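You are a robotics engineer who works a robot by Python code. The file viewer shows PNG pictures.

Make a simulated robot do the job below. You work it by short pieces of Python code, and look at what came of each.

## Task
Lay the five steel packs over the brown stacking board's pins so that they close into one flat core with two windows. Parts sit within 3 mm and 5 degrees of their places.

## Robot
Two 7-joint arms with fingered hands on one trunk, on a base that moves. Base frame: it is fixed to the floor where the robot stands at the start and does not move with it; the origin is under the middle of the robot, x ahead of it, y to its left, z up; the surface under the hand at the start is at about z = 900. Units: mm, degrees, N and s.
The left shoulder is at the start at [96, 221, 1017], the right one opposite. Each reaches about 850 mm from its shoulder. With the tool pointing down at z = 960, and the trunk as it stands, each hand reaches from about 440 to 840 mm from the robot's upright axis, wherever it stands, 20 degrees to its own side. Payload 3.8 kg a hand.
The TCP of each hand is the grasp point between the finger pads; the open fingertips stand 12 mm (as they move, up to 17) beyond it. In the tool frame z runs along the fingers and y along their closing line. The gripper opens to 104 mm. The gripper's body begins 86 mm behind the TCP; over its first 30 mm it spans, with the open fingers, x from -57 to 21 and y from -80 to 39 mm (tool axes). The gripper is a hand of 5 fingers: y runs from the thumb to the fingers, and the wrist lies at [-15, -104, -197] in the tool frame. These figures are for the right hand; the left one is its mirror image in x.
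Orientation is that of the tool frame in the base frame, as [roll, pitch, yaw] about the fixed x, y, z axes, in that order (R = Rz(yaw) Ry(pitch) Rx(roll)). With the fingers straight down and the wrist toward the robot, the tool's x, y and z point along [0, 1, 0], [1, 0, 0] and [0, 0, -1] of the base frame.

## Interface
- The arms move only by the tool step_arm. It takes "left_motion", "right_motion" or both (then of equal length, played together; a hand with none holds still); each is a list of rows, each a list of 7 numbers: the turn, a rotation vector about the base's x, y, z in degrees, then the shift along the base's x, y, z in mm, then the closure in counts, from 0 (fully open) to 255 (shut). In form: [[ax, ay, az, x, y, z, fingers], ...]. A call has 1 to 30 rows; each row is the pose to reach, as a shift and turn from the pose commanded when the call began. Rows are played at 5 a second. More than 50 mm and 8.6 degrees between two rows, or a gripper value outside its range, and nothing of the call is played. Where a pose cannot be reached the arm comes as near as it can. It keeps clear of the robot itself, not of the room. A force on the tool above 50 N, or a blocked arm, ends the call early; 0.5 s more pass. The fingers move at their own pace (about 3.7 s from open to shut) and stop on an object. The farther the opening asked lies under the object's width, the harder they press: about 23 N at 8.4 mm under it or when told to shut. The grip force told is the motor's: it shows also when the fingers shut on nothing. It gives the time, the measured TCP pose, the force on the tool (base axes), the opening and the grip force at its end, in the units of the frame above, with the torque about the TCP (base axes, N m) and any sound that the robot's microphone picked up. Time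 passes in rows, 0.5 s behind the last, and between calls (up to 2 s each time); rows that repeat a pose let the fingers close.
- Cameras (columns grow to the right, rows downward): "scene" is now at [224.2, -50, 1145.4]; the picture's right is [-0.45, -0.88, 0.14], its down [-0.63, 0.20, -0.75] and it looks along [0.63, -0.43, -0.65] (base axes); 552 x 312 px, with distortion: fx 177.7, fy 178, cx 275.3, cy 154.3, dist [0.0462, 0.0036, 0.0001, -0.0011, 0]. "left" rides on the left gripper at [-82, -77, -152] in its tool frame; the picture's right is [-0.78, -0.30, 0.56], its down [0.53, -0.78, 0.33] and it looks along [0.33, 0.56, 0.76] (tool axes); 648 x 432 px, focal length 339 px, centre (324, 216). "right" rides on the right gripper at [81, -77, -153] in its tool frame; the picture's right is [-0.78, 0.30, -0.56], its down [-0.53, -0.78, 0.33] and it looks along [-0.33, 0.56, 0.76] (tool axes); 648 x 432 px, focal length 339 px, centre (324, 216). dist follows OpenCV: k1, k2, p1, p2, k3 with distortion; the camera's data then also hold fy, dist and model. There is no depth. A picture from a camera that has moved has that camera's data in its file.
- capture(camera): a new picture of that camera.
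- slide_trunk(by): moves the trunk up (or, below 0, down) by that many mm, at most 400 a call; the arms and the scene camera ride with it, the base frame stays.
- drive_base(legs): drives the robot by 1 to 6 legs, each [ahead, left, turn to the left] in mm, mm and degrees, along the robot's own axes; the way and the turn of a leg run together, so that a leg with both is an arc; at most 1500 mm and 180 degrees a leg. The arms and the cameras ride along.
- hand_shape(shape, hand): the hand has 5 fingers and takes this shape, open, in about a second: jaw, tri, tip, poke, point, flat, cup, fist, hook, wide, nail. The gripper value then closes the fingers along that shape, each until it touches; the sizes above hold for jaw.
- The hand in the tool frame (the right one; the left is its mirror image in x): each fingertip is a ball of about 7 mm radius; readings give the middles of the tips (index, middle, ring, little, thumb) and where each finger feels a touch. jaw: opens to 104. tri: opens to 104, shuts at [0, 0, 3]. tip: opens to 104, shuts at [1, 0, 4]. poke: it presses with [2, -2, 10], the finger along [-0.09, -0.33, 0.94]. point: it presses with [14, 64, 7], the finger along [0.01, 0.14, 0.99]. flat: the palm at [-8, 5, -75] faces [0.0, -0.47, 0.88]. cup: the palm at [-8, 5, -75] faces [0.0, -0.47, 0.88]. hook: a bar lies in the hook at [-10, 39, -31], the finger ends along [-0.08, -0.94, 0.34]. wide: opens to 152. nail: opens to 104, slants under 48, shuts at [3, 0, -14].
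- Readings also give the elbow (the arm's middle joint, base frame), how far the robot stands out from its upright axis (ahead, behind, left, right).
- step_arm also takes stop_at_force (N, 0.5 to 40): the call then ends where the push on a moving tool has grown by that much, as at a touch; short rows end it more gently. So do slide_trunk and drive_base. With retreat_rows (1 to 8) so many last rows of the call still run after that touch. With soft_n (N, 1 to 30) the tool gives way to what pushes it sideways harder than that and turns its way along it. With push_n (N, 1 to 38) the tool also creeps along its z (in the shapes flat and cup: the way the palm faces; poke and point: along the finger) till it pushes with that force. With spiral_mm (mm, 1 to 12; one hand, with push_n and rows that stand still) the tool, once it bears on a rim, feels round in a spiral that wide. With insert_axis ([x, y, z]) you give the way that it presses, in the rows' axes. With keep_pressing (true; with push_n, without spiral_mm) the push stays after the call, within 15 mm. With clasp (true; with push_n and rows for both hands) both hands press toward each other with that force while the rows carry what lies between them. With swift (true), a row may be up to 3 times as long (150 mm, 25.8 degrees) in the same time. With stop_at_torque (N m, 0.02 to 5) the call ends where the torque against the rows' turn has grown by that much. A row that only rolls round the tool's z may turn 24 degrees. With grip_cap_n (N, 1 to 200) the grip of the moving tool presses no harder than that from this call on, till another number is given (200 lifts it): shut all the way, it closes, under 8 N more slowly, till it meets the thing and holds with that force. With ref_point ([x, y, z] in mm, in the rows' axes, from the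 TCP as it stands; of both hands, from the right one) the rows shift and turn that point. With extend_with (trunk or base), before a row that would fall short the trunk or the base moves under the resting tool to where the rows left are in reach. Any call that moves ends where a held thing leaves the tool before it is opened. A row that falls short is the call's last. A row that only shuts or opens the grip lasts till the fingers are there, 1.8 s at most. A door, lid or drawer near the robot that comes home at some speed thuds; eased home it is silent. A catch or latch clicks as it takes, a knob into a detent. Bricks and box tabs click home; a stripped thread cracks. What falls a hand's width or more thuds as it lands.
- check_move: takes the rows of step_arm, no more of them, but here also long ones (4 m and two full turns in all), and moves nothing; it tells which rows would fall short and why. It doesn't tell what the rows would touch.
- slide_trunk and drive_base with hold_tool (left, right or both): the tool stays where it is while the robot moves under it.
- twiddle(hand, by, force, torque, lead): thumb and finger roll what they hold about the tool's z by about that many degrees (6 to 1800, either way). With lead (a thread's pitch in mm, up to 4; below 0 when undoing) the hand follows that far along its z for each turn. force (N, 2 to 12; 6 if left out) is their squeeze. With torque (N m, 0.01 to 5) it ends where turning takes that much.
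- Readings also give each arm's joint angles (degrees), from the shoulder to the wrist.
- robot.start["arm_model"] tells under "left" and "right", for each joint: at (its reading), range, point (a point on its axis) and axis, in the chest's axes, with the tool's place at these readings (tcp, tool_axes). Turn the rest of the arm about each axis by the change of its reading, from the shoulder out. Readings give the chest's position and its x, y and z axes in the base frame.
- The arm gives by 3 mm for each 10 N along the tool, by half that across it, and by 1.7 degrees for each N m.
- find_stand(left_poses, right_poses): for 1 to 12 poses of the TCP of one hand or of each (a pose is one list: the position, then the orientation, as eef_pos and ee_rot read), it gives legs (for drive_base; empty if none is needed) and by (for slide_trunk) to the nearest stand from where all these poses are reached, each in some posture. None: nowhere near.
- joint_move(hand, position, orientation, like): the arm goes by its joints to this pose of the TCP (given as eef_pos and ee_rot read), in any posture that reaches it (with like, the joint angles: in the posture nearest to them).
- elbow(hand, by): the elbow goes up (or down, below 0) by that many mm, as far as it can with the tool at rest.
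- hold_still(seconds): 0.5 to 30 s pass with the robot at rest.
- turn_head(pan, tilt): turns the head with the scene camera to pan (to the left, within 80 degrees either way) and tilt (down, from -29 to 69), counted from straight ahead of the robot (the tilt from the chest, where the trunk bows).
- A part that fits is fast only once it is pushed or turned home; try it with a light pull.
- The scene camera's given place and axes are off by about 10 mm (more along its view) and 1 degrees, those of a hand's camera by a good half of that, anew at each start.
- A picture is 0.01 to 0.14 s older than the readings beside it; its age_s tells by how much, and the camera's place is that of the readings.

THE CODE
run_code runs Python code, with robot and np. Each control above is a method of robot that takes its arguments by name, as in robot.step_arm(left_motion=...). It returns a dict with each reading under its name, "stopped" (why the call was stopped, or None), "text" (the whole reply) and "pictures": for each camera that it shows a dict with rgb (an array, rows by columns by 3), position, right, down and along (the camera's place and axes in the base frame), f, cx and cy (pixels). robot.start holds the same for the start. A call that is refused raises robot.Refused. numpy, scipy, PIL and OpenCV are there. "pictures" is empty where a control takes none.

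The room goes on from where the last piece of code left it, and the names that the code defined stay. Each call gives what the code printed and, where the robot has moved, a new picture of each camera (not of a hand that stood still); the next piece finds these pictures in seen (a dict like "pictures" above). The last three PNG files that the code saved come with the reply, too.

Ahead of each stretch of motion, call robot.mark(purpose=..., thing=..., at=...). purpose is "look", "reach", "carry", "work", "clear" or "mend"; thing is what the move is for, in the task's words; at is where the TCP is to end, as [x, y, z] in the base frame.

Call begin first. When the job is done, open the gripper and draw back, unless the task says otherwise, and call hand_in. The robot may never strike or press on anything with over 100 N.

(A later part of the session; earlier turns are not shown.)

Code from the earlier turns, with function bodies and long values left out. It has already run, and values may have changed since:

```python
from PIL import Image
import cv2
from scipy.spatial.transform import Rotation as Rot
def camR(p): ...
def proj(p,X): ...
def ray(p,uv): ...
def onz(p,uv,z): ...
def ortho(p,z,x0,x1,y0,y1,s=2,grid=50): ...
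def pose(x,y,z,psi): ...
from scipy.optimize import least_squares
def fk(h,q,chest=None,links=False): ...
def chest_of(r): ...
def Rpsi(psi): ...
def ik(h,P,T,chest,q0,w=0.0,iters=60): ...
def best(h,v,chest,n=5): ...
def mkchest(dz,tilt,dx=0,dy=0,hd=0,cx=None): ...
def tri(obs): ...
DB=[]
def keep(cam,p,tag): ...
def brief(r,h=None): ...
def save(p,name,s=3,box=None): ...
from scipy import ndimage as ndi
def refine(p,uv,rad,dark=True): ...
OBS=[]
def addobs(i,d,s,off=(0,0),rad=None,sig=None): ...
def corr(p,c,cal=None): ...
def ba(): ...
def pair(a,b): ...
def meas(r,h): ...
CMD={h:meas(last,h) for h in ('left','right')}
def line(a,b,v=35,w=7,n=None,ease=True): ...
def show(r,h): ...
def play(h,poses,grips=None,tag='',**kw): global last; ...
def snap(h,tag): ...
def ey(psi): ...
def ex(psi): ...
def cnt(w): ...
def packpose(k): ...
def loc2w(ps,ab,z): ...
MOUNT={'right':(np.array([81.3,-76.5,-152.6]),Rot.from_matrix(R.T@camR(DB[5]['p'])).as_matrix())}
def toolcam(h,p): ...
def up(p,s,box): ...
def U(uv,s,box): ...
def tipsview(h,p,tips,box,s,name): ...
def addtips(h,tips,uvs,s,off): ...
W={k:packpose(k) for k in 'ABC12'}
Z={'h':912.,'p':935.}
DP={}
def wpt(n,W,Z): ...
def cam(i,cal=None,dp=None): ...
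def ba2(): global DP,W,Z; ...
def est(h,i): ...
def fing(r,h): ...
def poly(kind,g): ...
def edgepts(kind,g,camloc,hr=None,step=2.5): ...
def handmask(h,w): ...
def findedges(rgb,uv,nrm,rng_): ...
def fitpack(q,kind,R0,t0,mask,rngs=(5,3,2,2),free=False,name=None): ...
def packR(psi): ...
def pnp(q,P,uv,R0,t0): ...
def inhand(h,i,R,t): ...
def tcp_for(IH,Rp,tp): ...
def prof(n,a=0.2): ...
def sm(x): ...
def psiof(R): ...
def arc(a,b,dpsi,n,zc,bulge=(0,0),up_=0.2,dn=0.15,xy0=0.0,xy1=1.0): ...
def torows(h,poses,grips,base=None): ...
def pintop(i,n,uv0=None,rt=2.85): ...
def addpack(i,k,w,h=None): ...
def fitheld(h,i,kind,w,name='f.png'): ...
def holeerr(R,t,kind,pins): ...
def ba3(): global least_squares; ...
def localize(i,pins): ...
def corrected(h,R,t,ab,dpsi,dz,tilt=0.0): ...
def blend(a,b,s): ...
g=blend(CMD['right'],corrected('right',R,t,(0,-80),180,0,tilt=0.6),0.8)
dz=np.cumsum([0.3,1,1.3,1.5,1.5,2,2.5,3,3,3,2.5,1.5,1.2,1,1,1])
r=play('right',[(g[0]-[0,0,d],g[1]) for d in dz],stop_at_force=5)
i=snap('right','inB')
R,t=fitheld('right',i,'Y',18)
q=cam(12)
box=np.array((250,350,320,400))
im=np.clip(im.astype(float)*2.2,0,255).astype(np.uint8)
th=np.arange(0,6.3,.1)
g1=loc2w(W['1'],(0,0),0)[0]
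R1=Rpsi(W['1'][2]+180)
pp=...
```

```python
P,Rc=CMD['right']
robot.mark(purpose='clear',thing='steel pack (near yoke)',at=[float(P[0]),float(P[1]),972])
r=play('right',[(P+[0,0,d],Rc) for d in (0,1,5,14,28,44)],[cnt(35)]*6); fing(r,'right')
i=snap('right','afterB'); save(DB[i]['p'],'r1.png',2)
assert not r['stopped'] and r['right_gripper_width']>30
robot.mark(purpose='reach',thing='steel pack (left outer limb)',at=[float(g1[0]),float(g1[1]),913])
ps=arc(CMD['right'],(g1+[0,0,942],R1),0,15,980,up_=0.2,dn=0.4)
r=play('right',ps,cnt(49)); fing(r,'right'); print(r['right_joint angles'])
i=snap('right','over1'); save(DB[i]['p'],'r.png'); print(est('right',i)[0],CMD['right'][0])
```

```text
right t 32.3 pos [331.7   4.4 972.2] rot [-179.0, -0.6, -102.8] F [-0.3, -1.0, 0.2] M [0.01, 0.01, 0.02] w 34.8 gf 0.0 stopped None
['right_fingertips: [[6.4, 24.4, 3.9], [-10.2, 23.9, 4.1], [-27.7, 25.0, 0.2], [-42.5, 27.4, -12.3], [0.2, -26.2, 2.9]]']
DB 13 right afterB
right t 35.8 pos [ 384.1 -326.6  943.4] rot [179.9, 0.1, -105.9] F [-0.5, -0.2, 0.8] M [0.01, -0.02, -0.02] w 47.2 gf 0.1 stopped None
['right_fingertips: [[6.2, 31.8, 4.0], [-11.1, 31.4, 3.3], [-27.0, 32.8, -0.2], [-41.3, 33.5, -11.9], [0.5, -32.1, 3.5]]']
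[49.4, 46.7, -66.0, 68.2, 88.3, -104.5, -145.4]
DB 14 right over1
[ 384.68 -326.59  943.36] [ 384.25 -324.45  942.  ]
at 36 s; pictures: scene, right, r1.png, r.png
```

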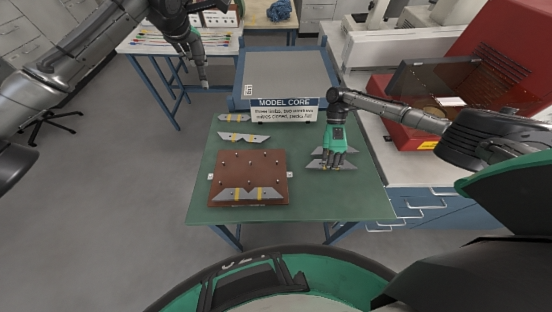

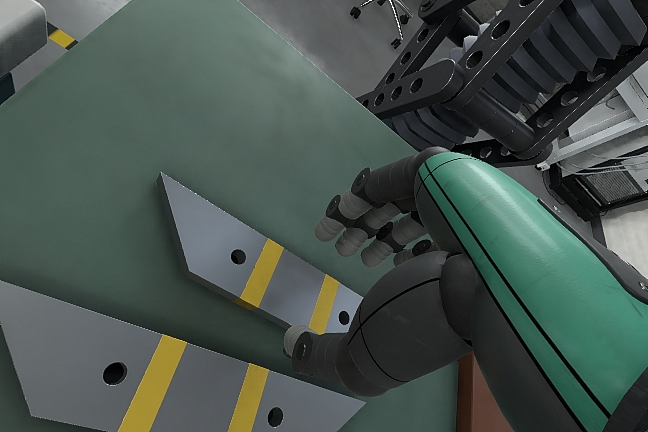

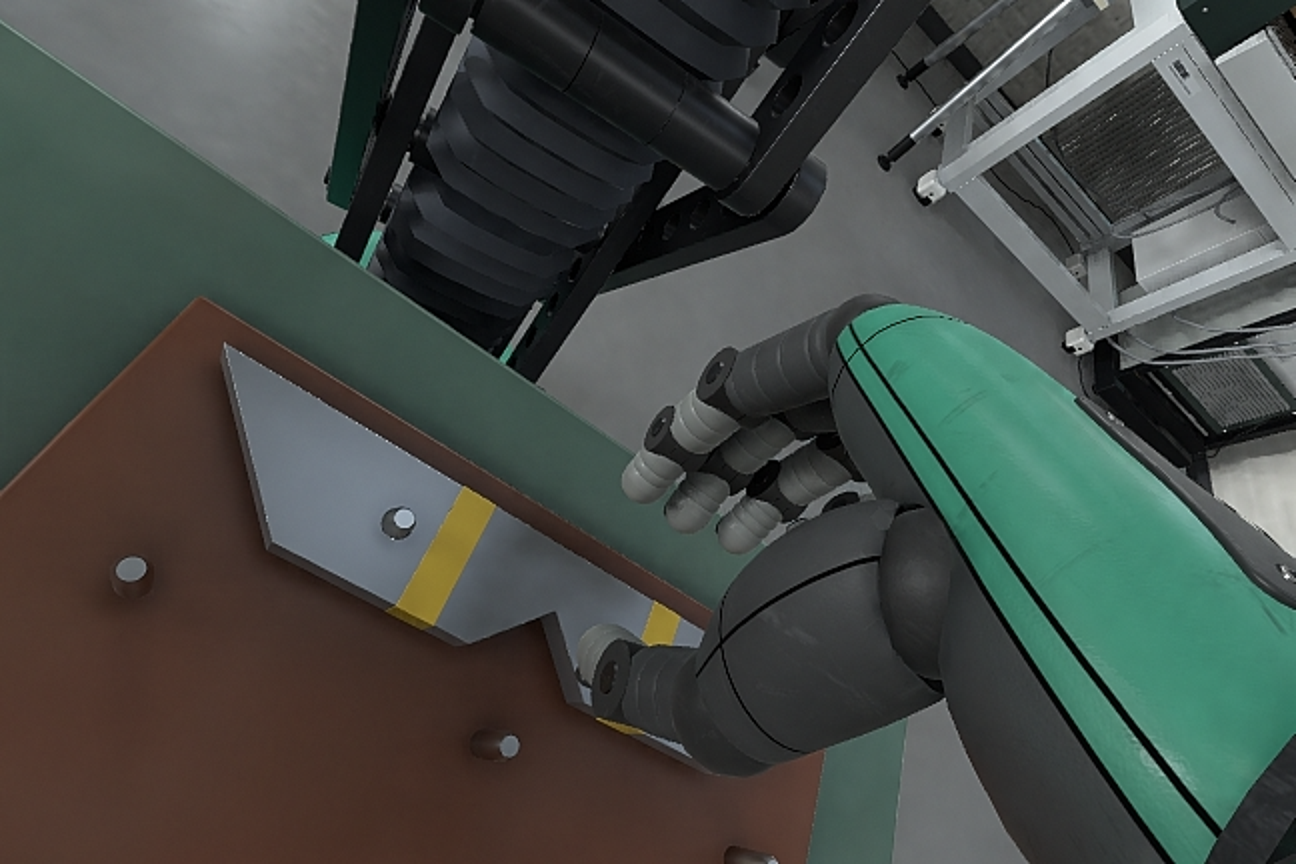

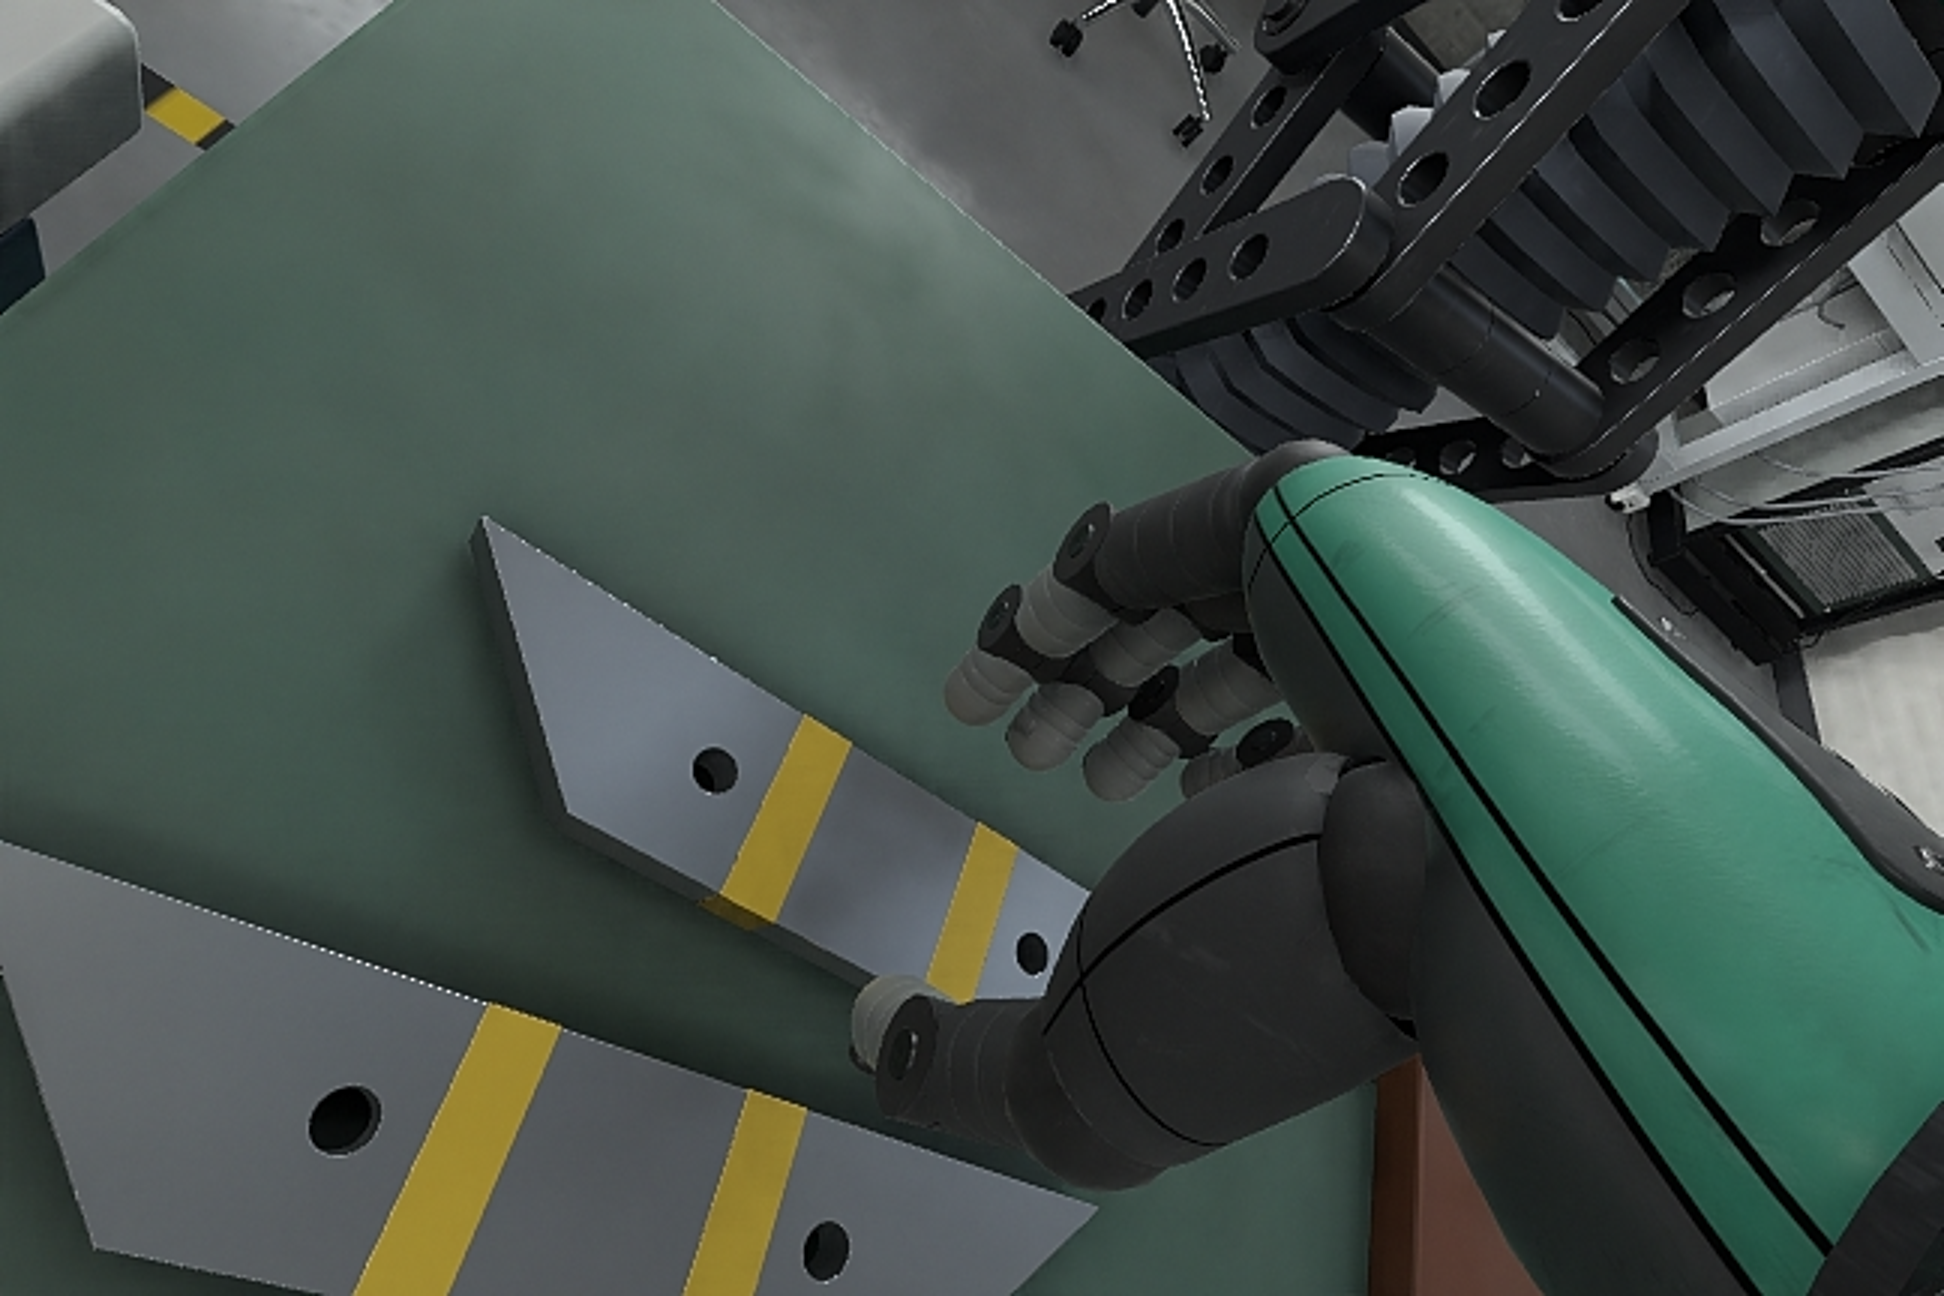

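```python
i=snap('right','over1b'); print(DB[14]['p']['position'],DB[i]['p']['position'])
addpack(i,'1',47); addpack(i,'2',47)
addobs(i,dict(h1R=(715,770),h2R=(344,1120),h2L=(826,1250)),3,rad=17)
localize(13,dict(RN=None,CN=None,NR=(606,779)))
ba3()
def truetcp(h,i):
    q=corr(DB[i]['p'],h,DP.get(i,np.zeros(6))); Rc=Rot.from_matrix(camR(q)@MOUNT[h][1].T).as_matrix()
    return q['position']-Rc@MOUNT[h][0],Rc
print(truetcp('right',i)[0],psiof(truetcp('right',i)[1]))
for d in DB:
    if 'r' in d:
        P,R=meas(d['r'],d['cam']); print(R.T@(d['p']['position']-P))
```

```text
DB 15 right over1b
[ 436.5 -426.1 1095.7] [ 436.5 -426.1 1095.7]
fit t [ 384.   -325.28  912.38] rpy(local) [  -0.04   -0.05 -106.09] n 174 mad 0.11 
fit t [ 443.65 -367.81  912.66] rpy(local) [  -0.08   -0.3  -100.91] n 134 mad 0.08 
pin RN off [-1.02  0.85] r 2.67 mad 0.03 n 32
pin CN off [-0.94  1.07] r 2.65 mad 0.05 n 32
pin NR off [-1.02  0.93] r 2.60 mad 0.05 n 32
dp [-0.88  0.61 -0.46 -0.01 -0.06  0.  ] res px [-0.02  0.05 -0.06 -0.01  0.06 -0.04]
rms 1.5919041250713621
[[ 1.9  -3.2   0.94  0.59  0.08  0.23]
 [ 0.81 -0.98  4.41 -0.28  0.44 -0.17]
 [-7.56  1.36  3.25 -0.2   0.05 -0.05]]
sd [1.07 1.15 0.86 0.12 0.12 0.12 0.51 0.43 0.53 0.1  0.11 0.11 1.26 1.31 1.37 0.26 0.23 0.18 0.49 0.6 ]
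{'h': np.float64(911.531978847294), 'p': np.float64(934.4586884866153)}
A [605.51 -18.84 -21.19] [0.57 0.73 0.19]
B [ 297.46 -330.01  -11.99] [0.42 0.38 0.14]
C [739.69  -0.12 -16.8 ] [0.82 0.95 0.46]
1 [ 384.17 -324.48  -16.27] [0.43 0.38 0.16]
2 [ 444.15 -366.82  -11.29] [0.48 0.43 0.14]
board [418.59 -17.54 -13.73] [0.46 0.48 0.13]
outlier 15 c20 [0.57 3.74]
outlier 15 c22 [-0.9  0.8]
outlier 15 h2R [0.12 1.25]
outlier 15 h2L [-0.03 -6.86]
[ 384.77 -325.94  942.36] 164.1265013083321
[  82.16  -74.58 -151.74]
[  82.16  -74.58 -151.74]
[  81.48  -75.35 -151.15]
[  83.11  -74.91 -152.44]
[  80.38  -75.46 -152.48]
[  82.6   -77.23 -150.31]
[  81.88  -79.34 -152.8 ]
[  82.12  -76.43 -151.2 ]
[  81.09  -75.79 -152.16]
[  81.07  -77.39 -152.58]
[  81.07  -77.39 -152.58]
at 36 s; pictures: none, as the robot has not moved
```

```python
OBS[:]=[o for o in OBS if not (o[0]==15 and o[1][:2]=='h2')]
MOUNT['right']=(np.array([81.4,-76.6,-152.5]),MOUNT['right'][1])
ba3(); tp=truetcp('right',15)[0]; print(tp)
CMD['right']=(0.5*(CMD['right'][0]+tp),CMD['right'][1])
g1=loc2w(W['1'],(0,0),0)[0]; R1=Rpsi(W['1'][2]+180)
r=play('right',[(g1+[0,0,z],R1) for z in (937,932,927,922.5,918.5,915.5,913.7,912.8)],stop_at_force=4); fing(r,'right')
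if r['right_eef_pos'][2]<915.5:
    r=play('right',[(g1+[0,0,912.8],R1)]*4,[165,195,225,255]); fing(r,'right')
i=snap('right','grip1'); save(DB[i]['p'],'r.png')
```

```text
rms 0.41107370789471454
[[ 1.89 -3.45  0.93  0.57  0.1   0.26]
 [ 0.85 -1.51  4.25 -0.42  0.45 -0.16]
 [-7.65  1.48  3.13 -0.16  0.09 -0.02]]
sd [1.07 1.15 0.86 0.12 0.12 0.12 0.52 0.43 0.53 0.1  0.11 0.11 1.26 1.31 1.37 0.26 0.23 0.18 0.49 0.6 ]
{'h': np.float64(911.6284863120515), 'p': np.float64(934.6997936508989)}
A [605.35 -19.16 -21.25] [0.57 0.73 0.19]
B [ 297.25 -330.01  -12.03] [0.42 0.38 0.14]
C [739.54  -0.57 -16.84] [0.82 0.95 0.46]
1 [ 384.14 -324.52  -16.1 ] [0.43 0.38 0.16]
2 [ 443.84 -367.06  -10.91] [0.49 0.43 0.15]
board [418.55 -17.72 -13.8 ] [0.46 0.48 0.13]
[ 385.31 -325.81  942.81]
right t 37.7 pos [ 383.7 -323.3  912.3] rot [179.9, 0.1, -105.9] F [0.2, 0.3, -0.3] M [0.0, -0.02, -0.01] w 47.2 gf 0.2 stopped None
['right_fingertips: [[6.2, 31.8, 4.0], [-11.1, 31.4, 3.3], [-27.0, 32.8, -0.2], [-41.3, 33.5, -11.9], [0.5, -32.1, 3.5]]']
right t 39.5 pos [ 383.7 -323.2  912.4] rot [179.9, -0.1, -105.7] F [-1.2, 1.5, 0.1] M [-0.01, 0.01, 0.11] w 33.0 gf 23.2 stopped None
['right_fingertips: [[6.1, 25.3, 3.3], [-11.0, 25.6, 3.8], [-26.9, 25.3, 0.7], [-43.2, 22.2, -12.3], [-0.2, -24.2, 2.5]]', 'right_touch: [[5.7, 22.0, 4.2], [-10.4, 21.6, 4.1], [-27.2, 19.9, 1.7], -, [0.3, -18.6, 4.2]]']
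DB 16 right grip1
at 40 s; pictures: scene, right, r.png
```

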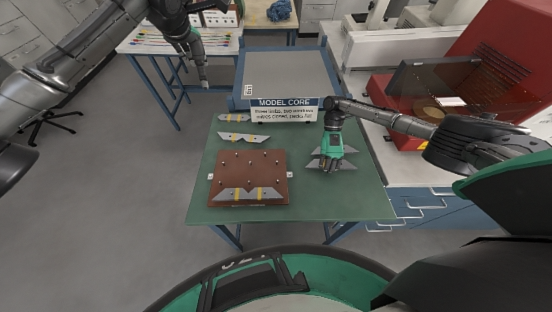

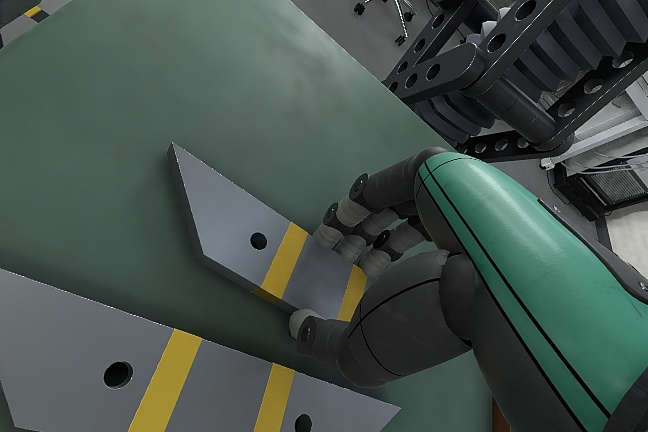

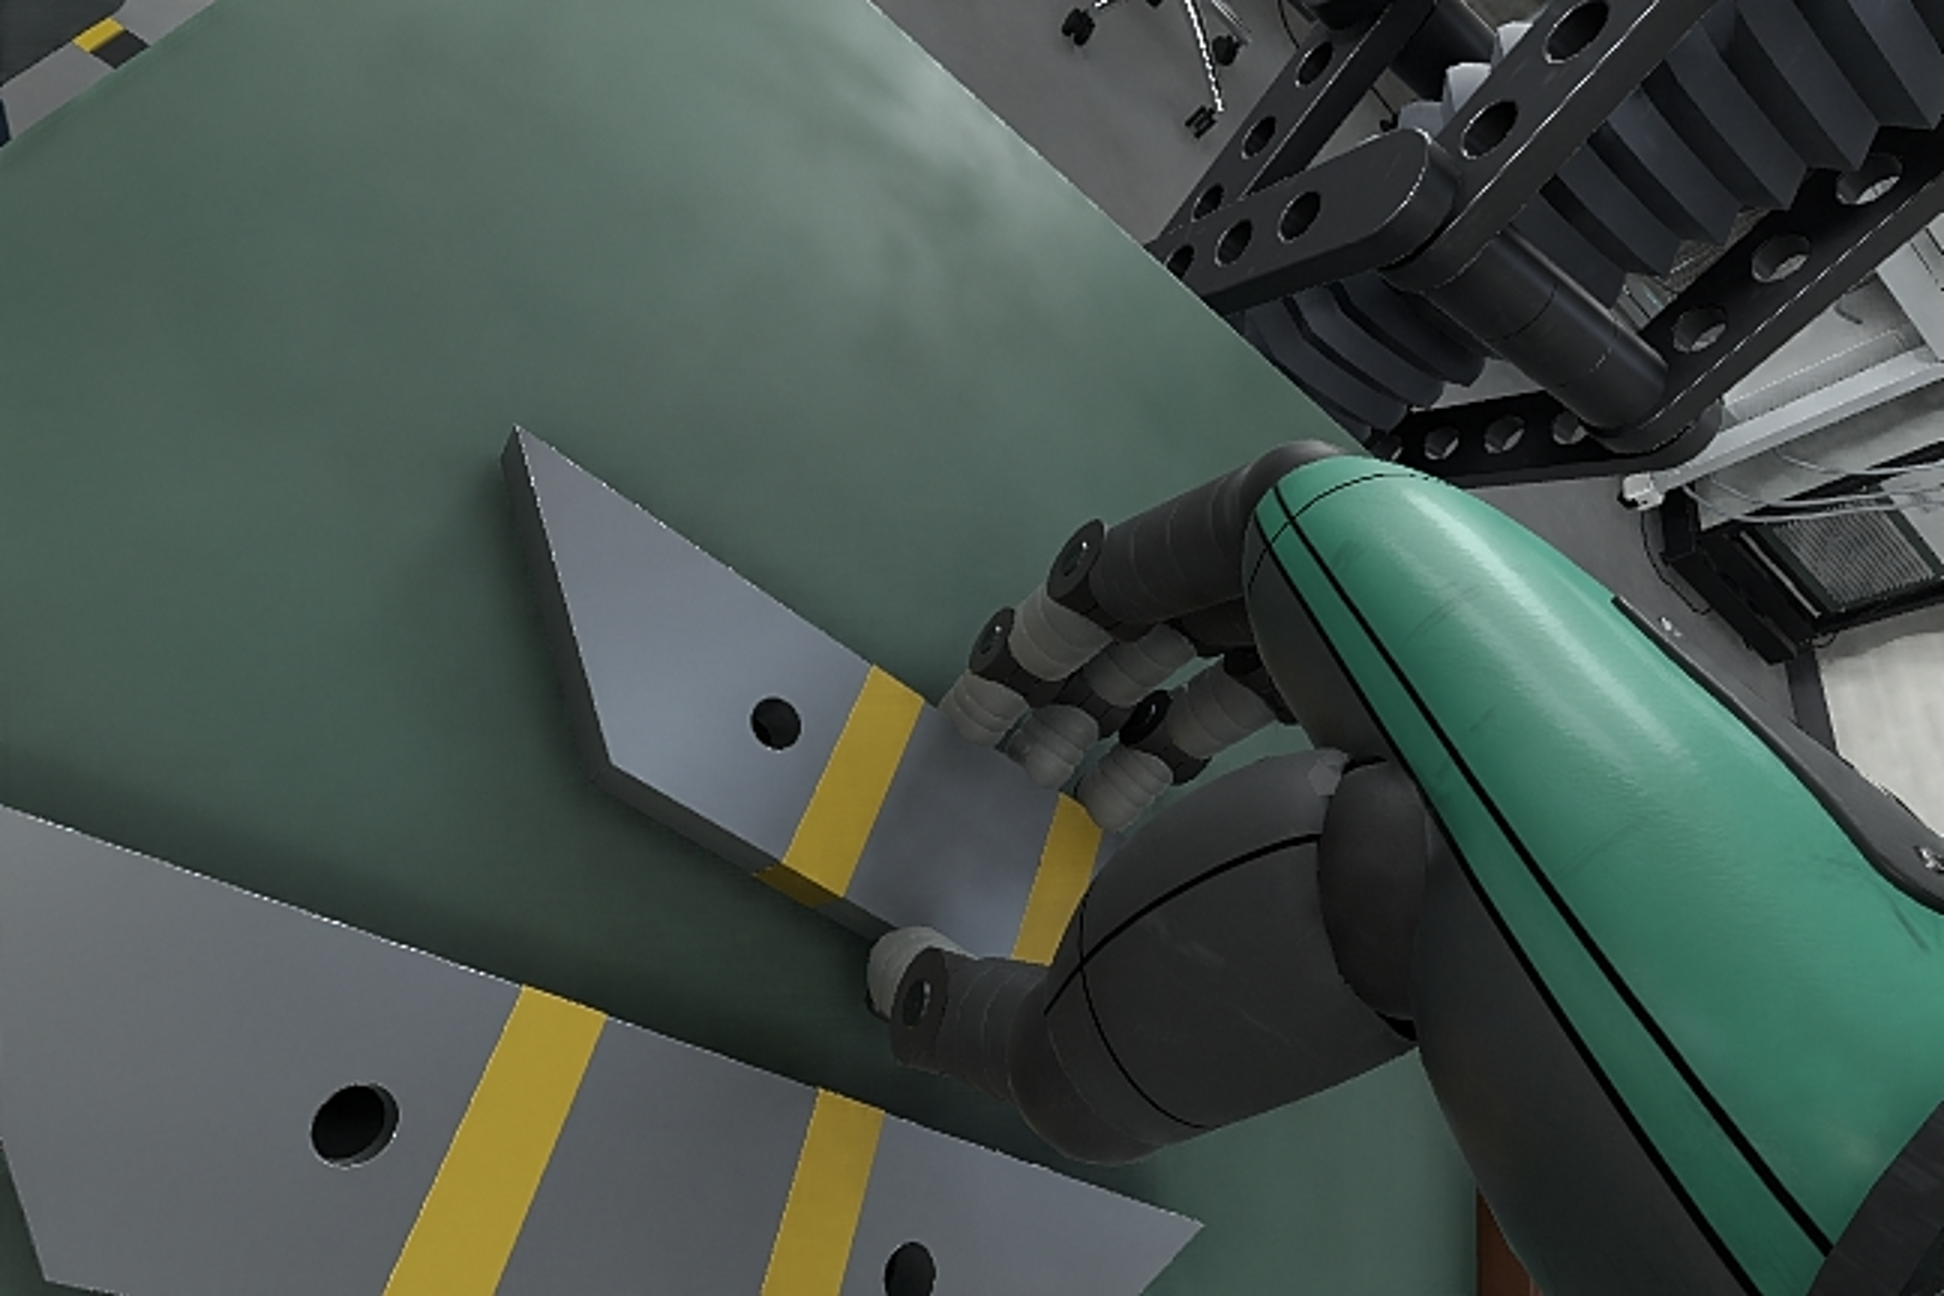

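```python
R,t=fitpack(cam(16),'L',packR(W['1'][2]),[*W['1'][:2],Z['h']],handmask('right',33),rngs=(7,5,3,2,2))
IH=inhand('right',16,R,t); print(IH[1])
goal=tcp_for(IH,packR(W['board'][2]-90),loc2w(W['board'],(100,0),959)[0]); goal=(goal[0],Rpsi(psiof(goal[1]))); print(goal[0],psiof(goal[1]))
robot.mark(purpose='carry',thing='steel pack (left outer limb)',at=[float(goal[0][0]),float(goal[0][1]),927])
P,Rc=CMD['right']
ps=[(P+[0,0,d],Rc) for d in (3,9)]+arc((P+[0,0,14],Rc),goal,-88,22,975,(0,0),up_=0.22,dn=0.2)
c=robot.check_move(right_motion=torows('right',ps,[255]*len(ps))); print(c['text'])
if c['text'].startswith('every row'):
    r=play('right',ps); fing(r,'right'); print(r['right_joint angles'])
```

```text
fit t [ 384.27 -323.5   912.56] rpy(local) [  -0.13    0.22 -106.91] n 132 mad 0.11 
[0.37 0.06 0.06]
[442.74  79.26 959.06] 77.22303277415125
every row is in reach
right fingertips at the last pose, as now bent (base frame): [[442.0, 105.0, 955.0], [459.0, 101.0, 955.0], [475.0, 98.0, 958.0], [489.0, 91.0, 971.0], [437.0, 56.0, 956.0]]
right t 44.7 pos [443.4  80.7 960.2] rot [-179.8, 0.2, 167.2] F [-0.3, -0.7, -5.5] M [-0.02, 0.0, 0.0] w 31.9 gf 23.1 stopped None
['right_fingertips: [[6.1, 25.3, 3.3], [-11.0, 25.6, 3.8], [-27.9, 25.3, -0.3], [-43.2, 22.2, -12.3], [-1.5, -24.1, 3.3]]', 'right_touch: [[6.2, 21.0, 4.1], [-10.5, 20.6, 3.7], [-27.7, 20.8, 1.0], -, [-1.1, -19.1, 2.4]]']
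[45.6, 16.1, -66.3, 78.8, 63.6, -55.1, -28.5]
at 45 s; pictures: scene, right
```

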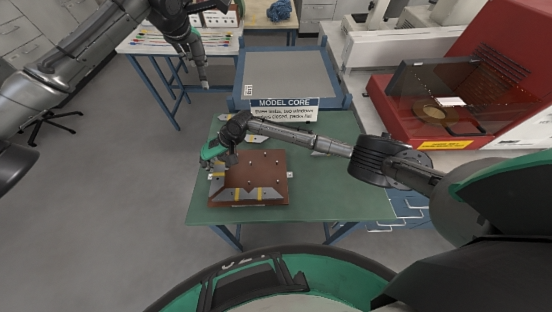

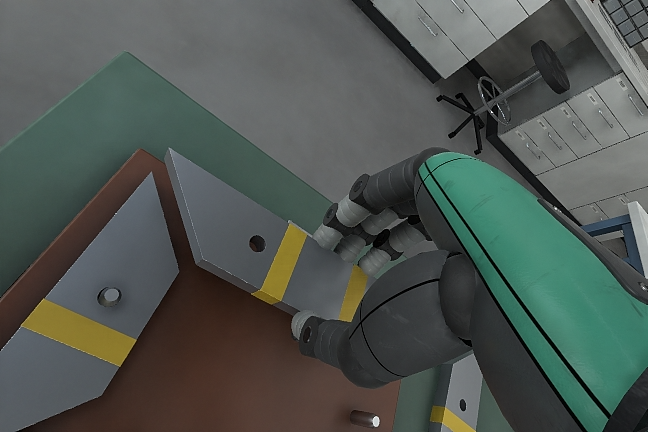

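```python
def bands(i,k):
    q=cam(i); a=np.arange(-50,50,.05); I=0
    for b in np.arange(-8,8.1,1):
        uv=proj(q,loc2w(W[k],np.c_[a,0*a+b],Z['h']+.3)); g=q['rgb'].astype(float); I=I+ndi.map_coordinates(g[...,0]-g[...,2],[uv[:,1],uv[:,0]],order=1)
    m=I>(I.max()+np.median(I[I<I.max()/3]))/2; print(i,k,a[np.nonzero(np.diff(m))[0]])
for i,k in ((5,'1'),(5,'2'),(15,'1'),(15,'2'),(5,'B'),(7,'B'),(1,'B'),(2,'C'),(2,'A')): bands(i,k)
```

```text
5 1 [-28.75 -16.95  17.25  28.9 ]
5 2 [-28.55 -16.9   17.3   29.1 ]
15 1 [-28.95 -17.1   17.2   28.75]
15 2 [-28.95 -17.1   17.1   28.9 ]
5 B [32.05 43.95]
7 B [32.15 43.95]
1 B [-43.9  -32.05  32.25  43.95]
2 C [-29.   -17.35  17.05  28.8 ]
2 A [-44.05 -32.25  32.    43.95]
at 45 s; pictures: none, as the robot has not moved
```

```python
_edge0=edgepts
BAND={'L':(17.1,28.9),'C':(17.1,28.9),'Y':(32.1,43.9)}
def edgepts(kind,g,camloc,hr=None,step=2.5):
    P,T=_edge0(kind,g,camloc,hr,step)
    E=[[s*a,b,.3] for s in (1,-1) for a in BAND[kind] for b in np.arange(-16,16.1,2.5)]
    return np.r_[P,E],np.r_[T,[[0,1,0]]*len(E)]
_hm0=handmask
def handmask(h,w):
    if 27<w<40: return _hm0(h,18)*0+cv2.dilate(_hm0(h,45),np.ones((9,5),np.uint8))
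    return _hm0(h,w)
i=snap('right','hover1')
localize(i,dict(NL=(338,884),FL=(1128,1263)))
R,t=fitheld('right',i,'L',33); holeerr(R,t,'L',('LF','LN'))
fitpack(cam(i),'Y',packR(W['board'][2]+180),loc2w(W['board'],(0,-80),Z['p']-8)[0],handmask('right',33),rngs=(3,2,2)); print(loc2w(W['board'],(0,-80),Z['p']-8)[0])
print(truetcp('right',i)[0]-CMD['right'][0])
```

```text
DB 17 right hover1
pin NL off [ 0.86 -1.4 ] r 2.63 mad 0.04 n 32
pin FL off [-0.03 -1.16] r 2.67 mad 0.05 n 32
dp [-0.03 -1.57 -0.64  0.04  0.01  0.03] res px [-0.02 -0.03  0.02  0.01]
fit t [444.43  81.01 957.74] rpy(local) [ -0.52   1.69 167.08] n 164 mad 0.09 
hole bottom - pin top [2.28 1.04 9.86]
hole bottom - pin top [ 2.53  2.24 12.23]
fit t [340.43   1.45 927.69] rpy(local) [-0.92  0.5  76.25] n 130 mad 0.07 
[340.86   1.36 926.7 ]
[ 1.65  1.08 -0.24]
at 45 s; pictures: f.png
```

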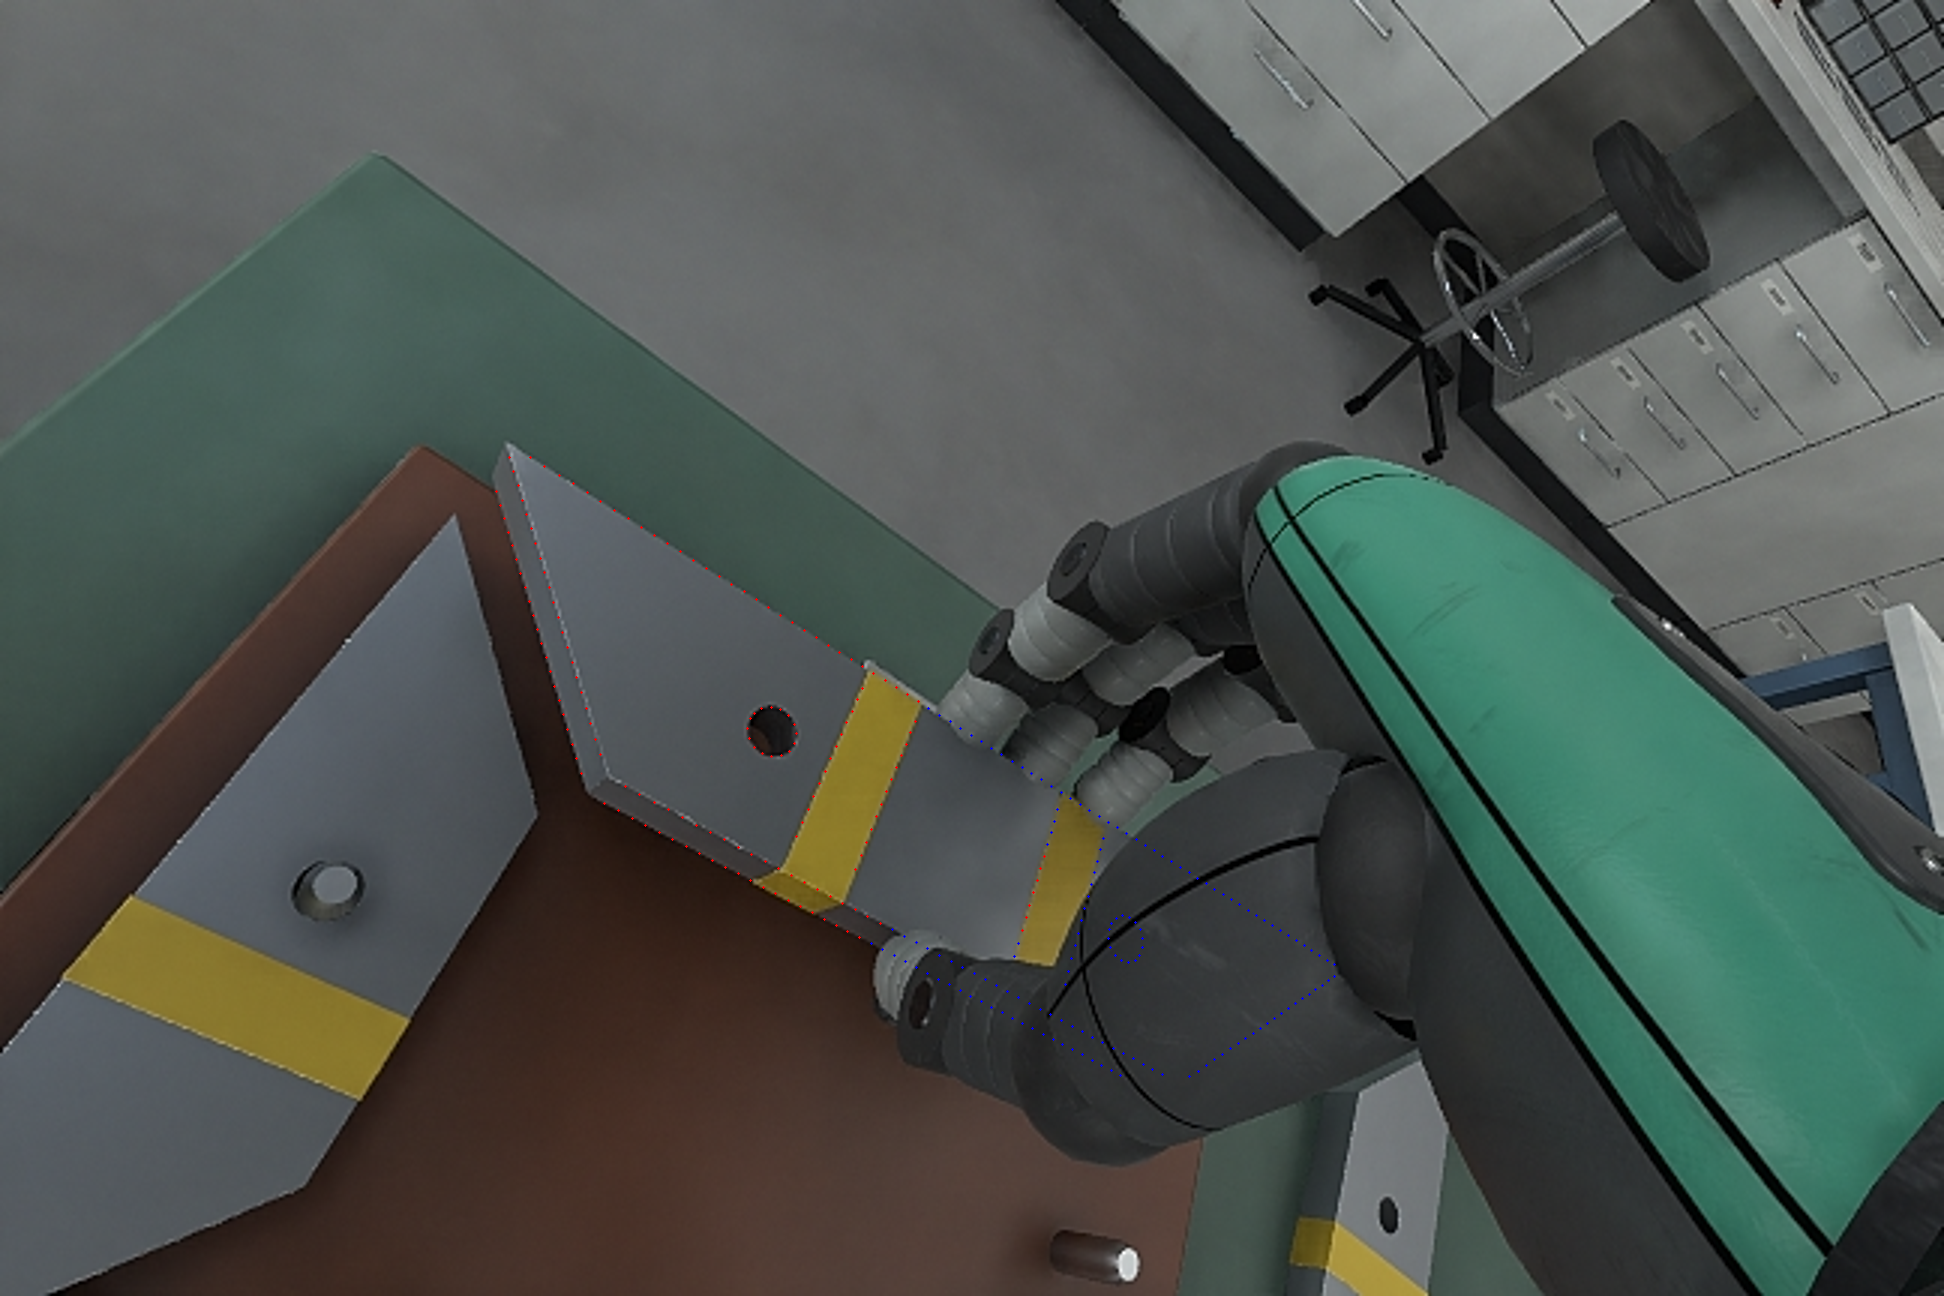

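```python
IH=inhand('right',i,R,t)
g=corrected('right',R,t,(100,0),-90,-8.5,tilt=0.9); g=(g[0]+0.4*(truetcp('right',i)[0]-CMD['right'][0])*[1,1,0],g[1])
r=play('right',line(CMD['right'],g,n=4))
i=snap('right','near1'); localize(i,dict(FL=None,NL=tuple((proj(cam(i),wpt('pNL',W,Z))+.5)*3)))
R,t=fitheld('right',i,'L',33); holeerr(R,t,'L',('LF','LN'))
```

```text
correction [-2.4  -1.64 -8.5 ] [-0.11  1.59 -0.88]
right t 45.8 pos [441.1  79.9 950.7] rot [-179.7, -1.4, 166.6] F [0.4, 0.1, -5.6] M [0.0, 0.05, 0.02] w 31.9 gf 23.6 stopped None
DB 18 right near1
pin FL off [-0.62  0.25] r 2.66 mad 0.09 n 32
pin NL off [-0.4  0.1] r 2.65 mad 0.05 n 32
dp [ 0.37  0.14 -0.07 -0.02  0.03  0.02] res px [ 0.    0.01  0.01 -0.01]
fit t [441.66  79.68 948.43] rpy(local) [ -0.26   0.16 166.48] n 166 mad 0.09 
hole bottom - pin top [-0.73  0.14  1.62]
hole bottom - pin top [-0.64  0.52  1.85]
at 46 s; pictures: scene, right, f.png
```

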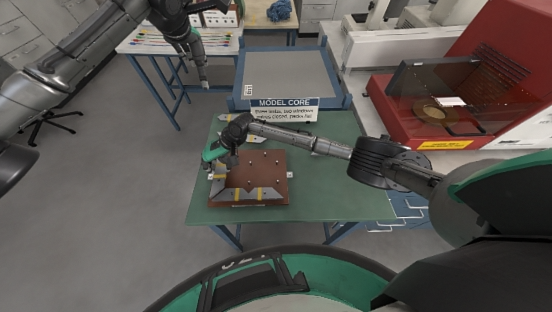

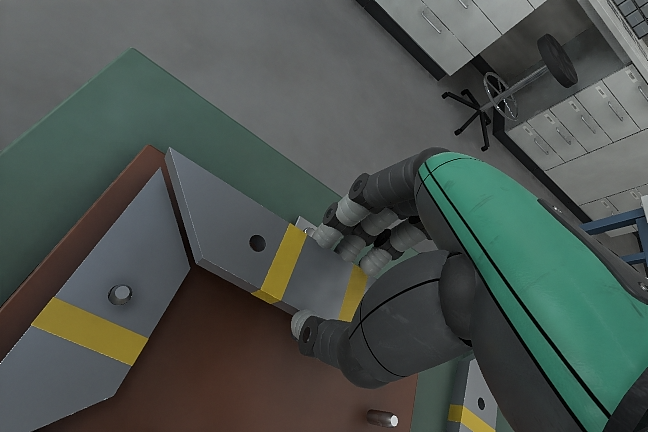

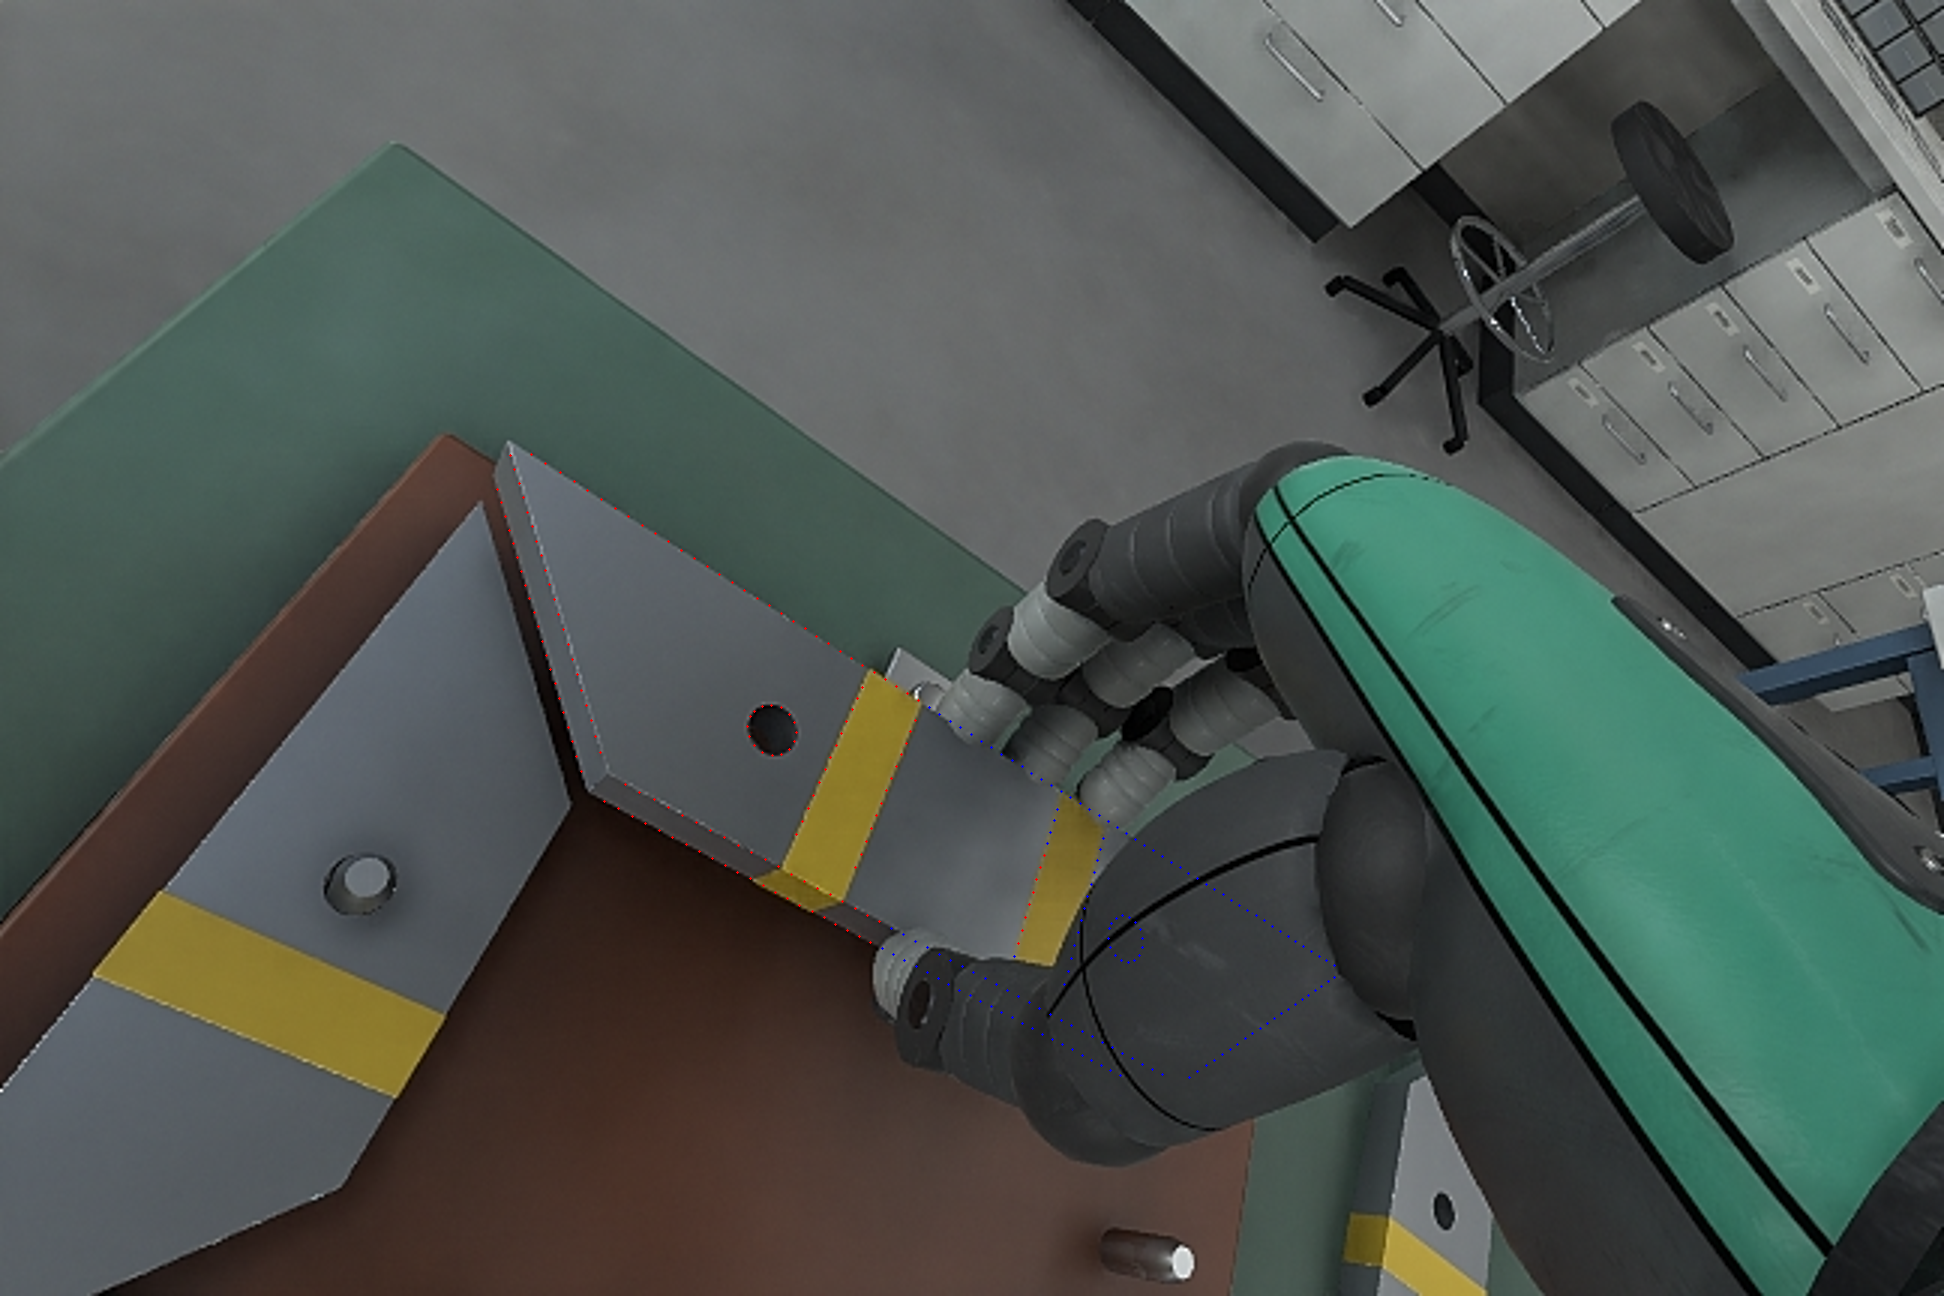

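```python
def insert(h,R,t,ab,dpsi,gain=0.85,tilt=0.5,f=5):
    g=blend(CMD[h],corrected(h,R,t,ab,dpsi,0,tilt=tilt),gain)
    D=t[2]-(Z['p']-8); gap=D-20
    dz=[0.3]+list(np.arange(1.4,gap+4,1.4))
    while dz[-1]<D-4.5: dz.append(dz[-1]+(2.0 if dz[-1]<gap+9 else 2.8))
    while dz[-1]<D+1.2: dz.append(dz[-1]+1.1)
    r=play(h,[(g[0]-[0,0,d],g[1]) for d in dz],stop_at_force=f); fing(r,h); print('expected seat z',g[0][2]-D,len(dz))
    if r['stopped']: CMD[h]=(np.r_[g[0][:2],r[h+'_eef_pos'][2]],g[1])
    return r
def guess(i,n): return tuple((proj(cam(i),wpt('p'+n,W,Z))+.5)*3)
r=insert('right',R,t,(100,0),-90)
i=snap('right','in1'); localize(i,dict(FL=None,NL=guess(i,'NL')))
R,t=fitheld('right',i,'L',33); holeerr(R,t,'L',('LF','LN'))
```

```text
correction [ 0.69 -0.33  0.  ] [-0.11  0.11 -0.28]
right t 48.8 pos [442.9  78.8 928.2] rot [-179.8, -1.2, 166.1] F [-0.4, 1.2, -2.9] M [0.03, -0.12, 0.07] w 31.9 gf 23.3 stopped None
['right_fingertips: [[6.1, 25.3, 3.3], [-10.8, 24.9, 4.0], [-28.3, 24.1, -0.4], [-43.2, 22.2, -12.3], [0.3, -23.7, 3.3]]', 'right_touch: [[5.7, 22.1, 3.7], [-10.7, 21.1, 3.9], [-27.7, 20.8, 0.6], -, [0.2, -18.6, 3.5]]']
expected seat z 928.8814538016196 14
DB 19 right in1
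pin FL off [-1.38 -0.76] r 2.64 mad 0.04 n 32
pin NL off [-0.2  -0.98] r 2.63 mad 0.05 n 32
dp [ 0.67 -0.94 -0.37  0.03  0.04 -0.02] res px [ 0.02 -0.   -0.01 -0.01]
fit t [442.68  79.5  926.31] rpy(local) [ -0.65   0.28 165.6 ] n 154 mad 0.09 
hole bottom - pin top [  0.47   0.62 -20.59]
hole bottom - pin top [  0.27  -0.19 -20.2 ]
at 49 s; pictures: scene, right, f.png
```

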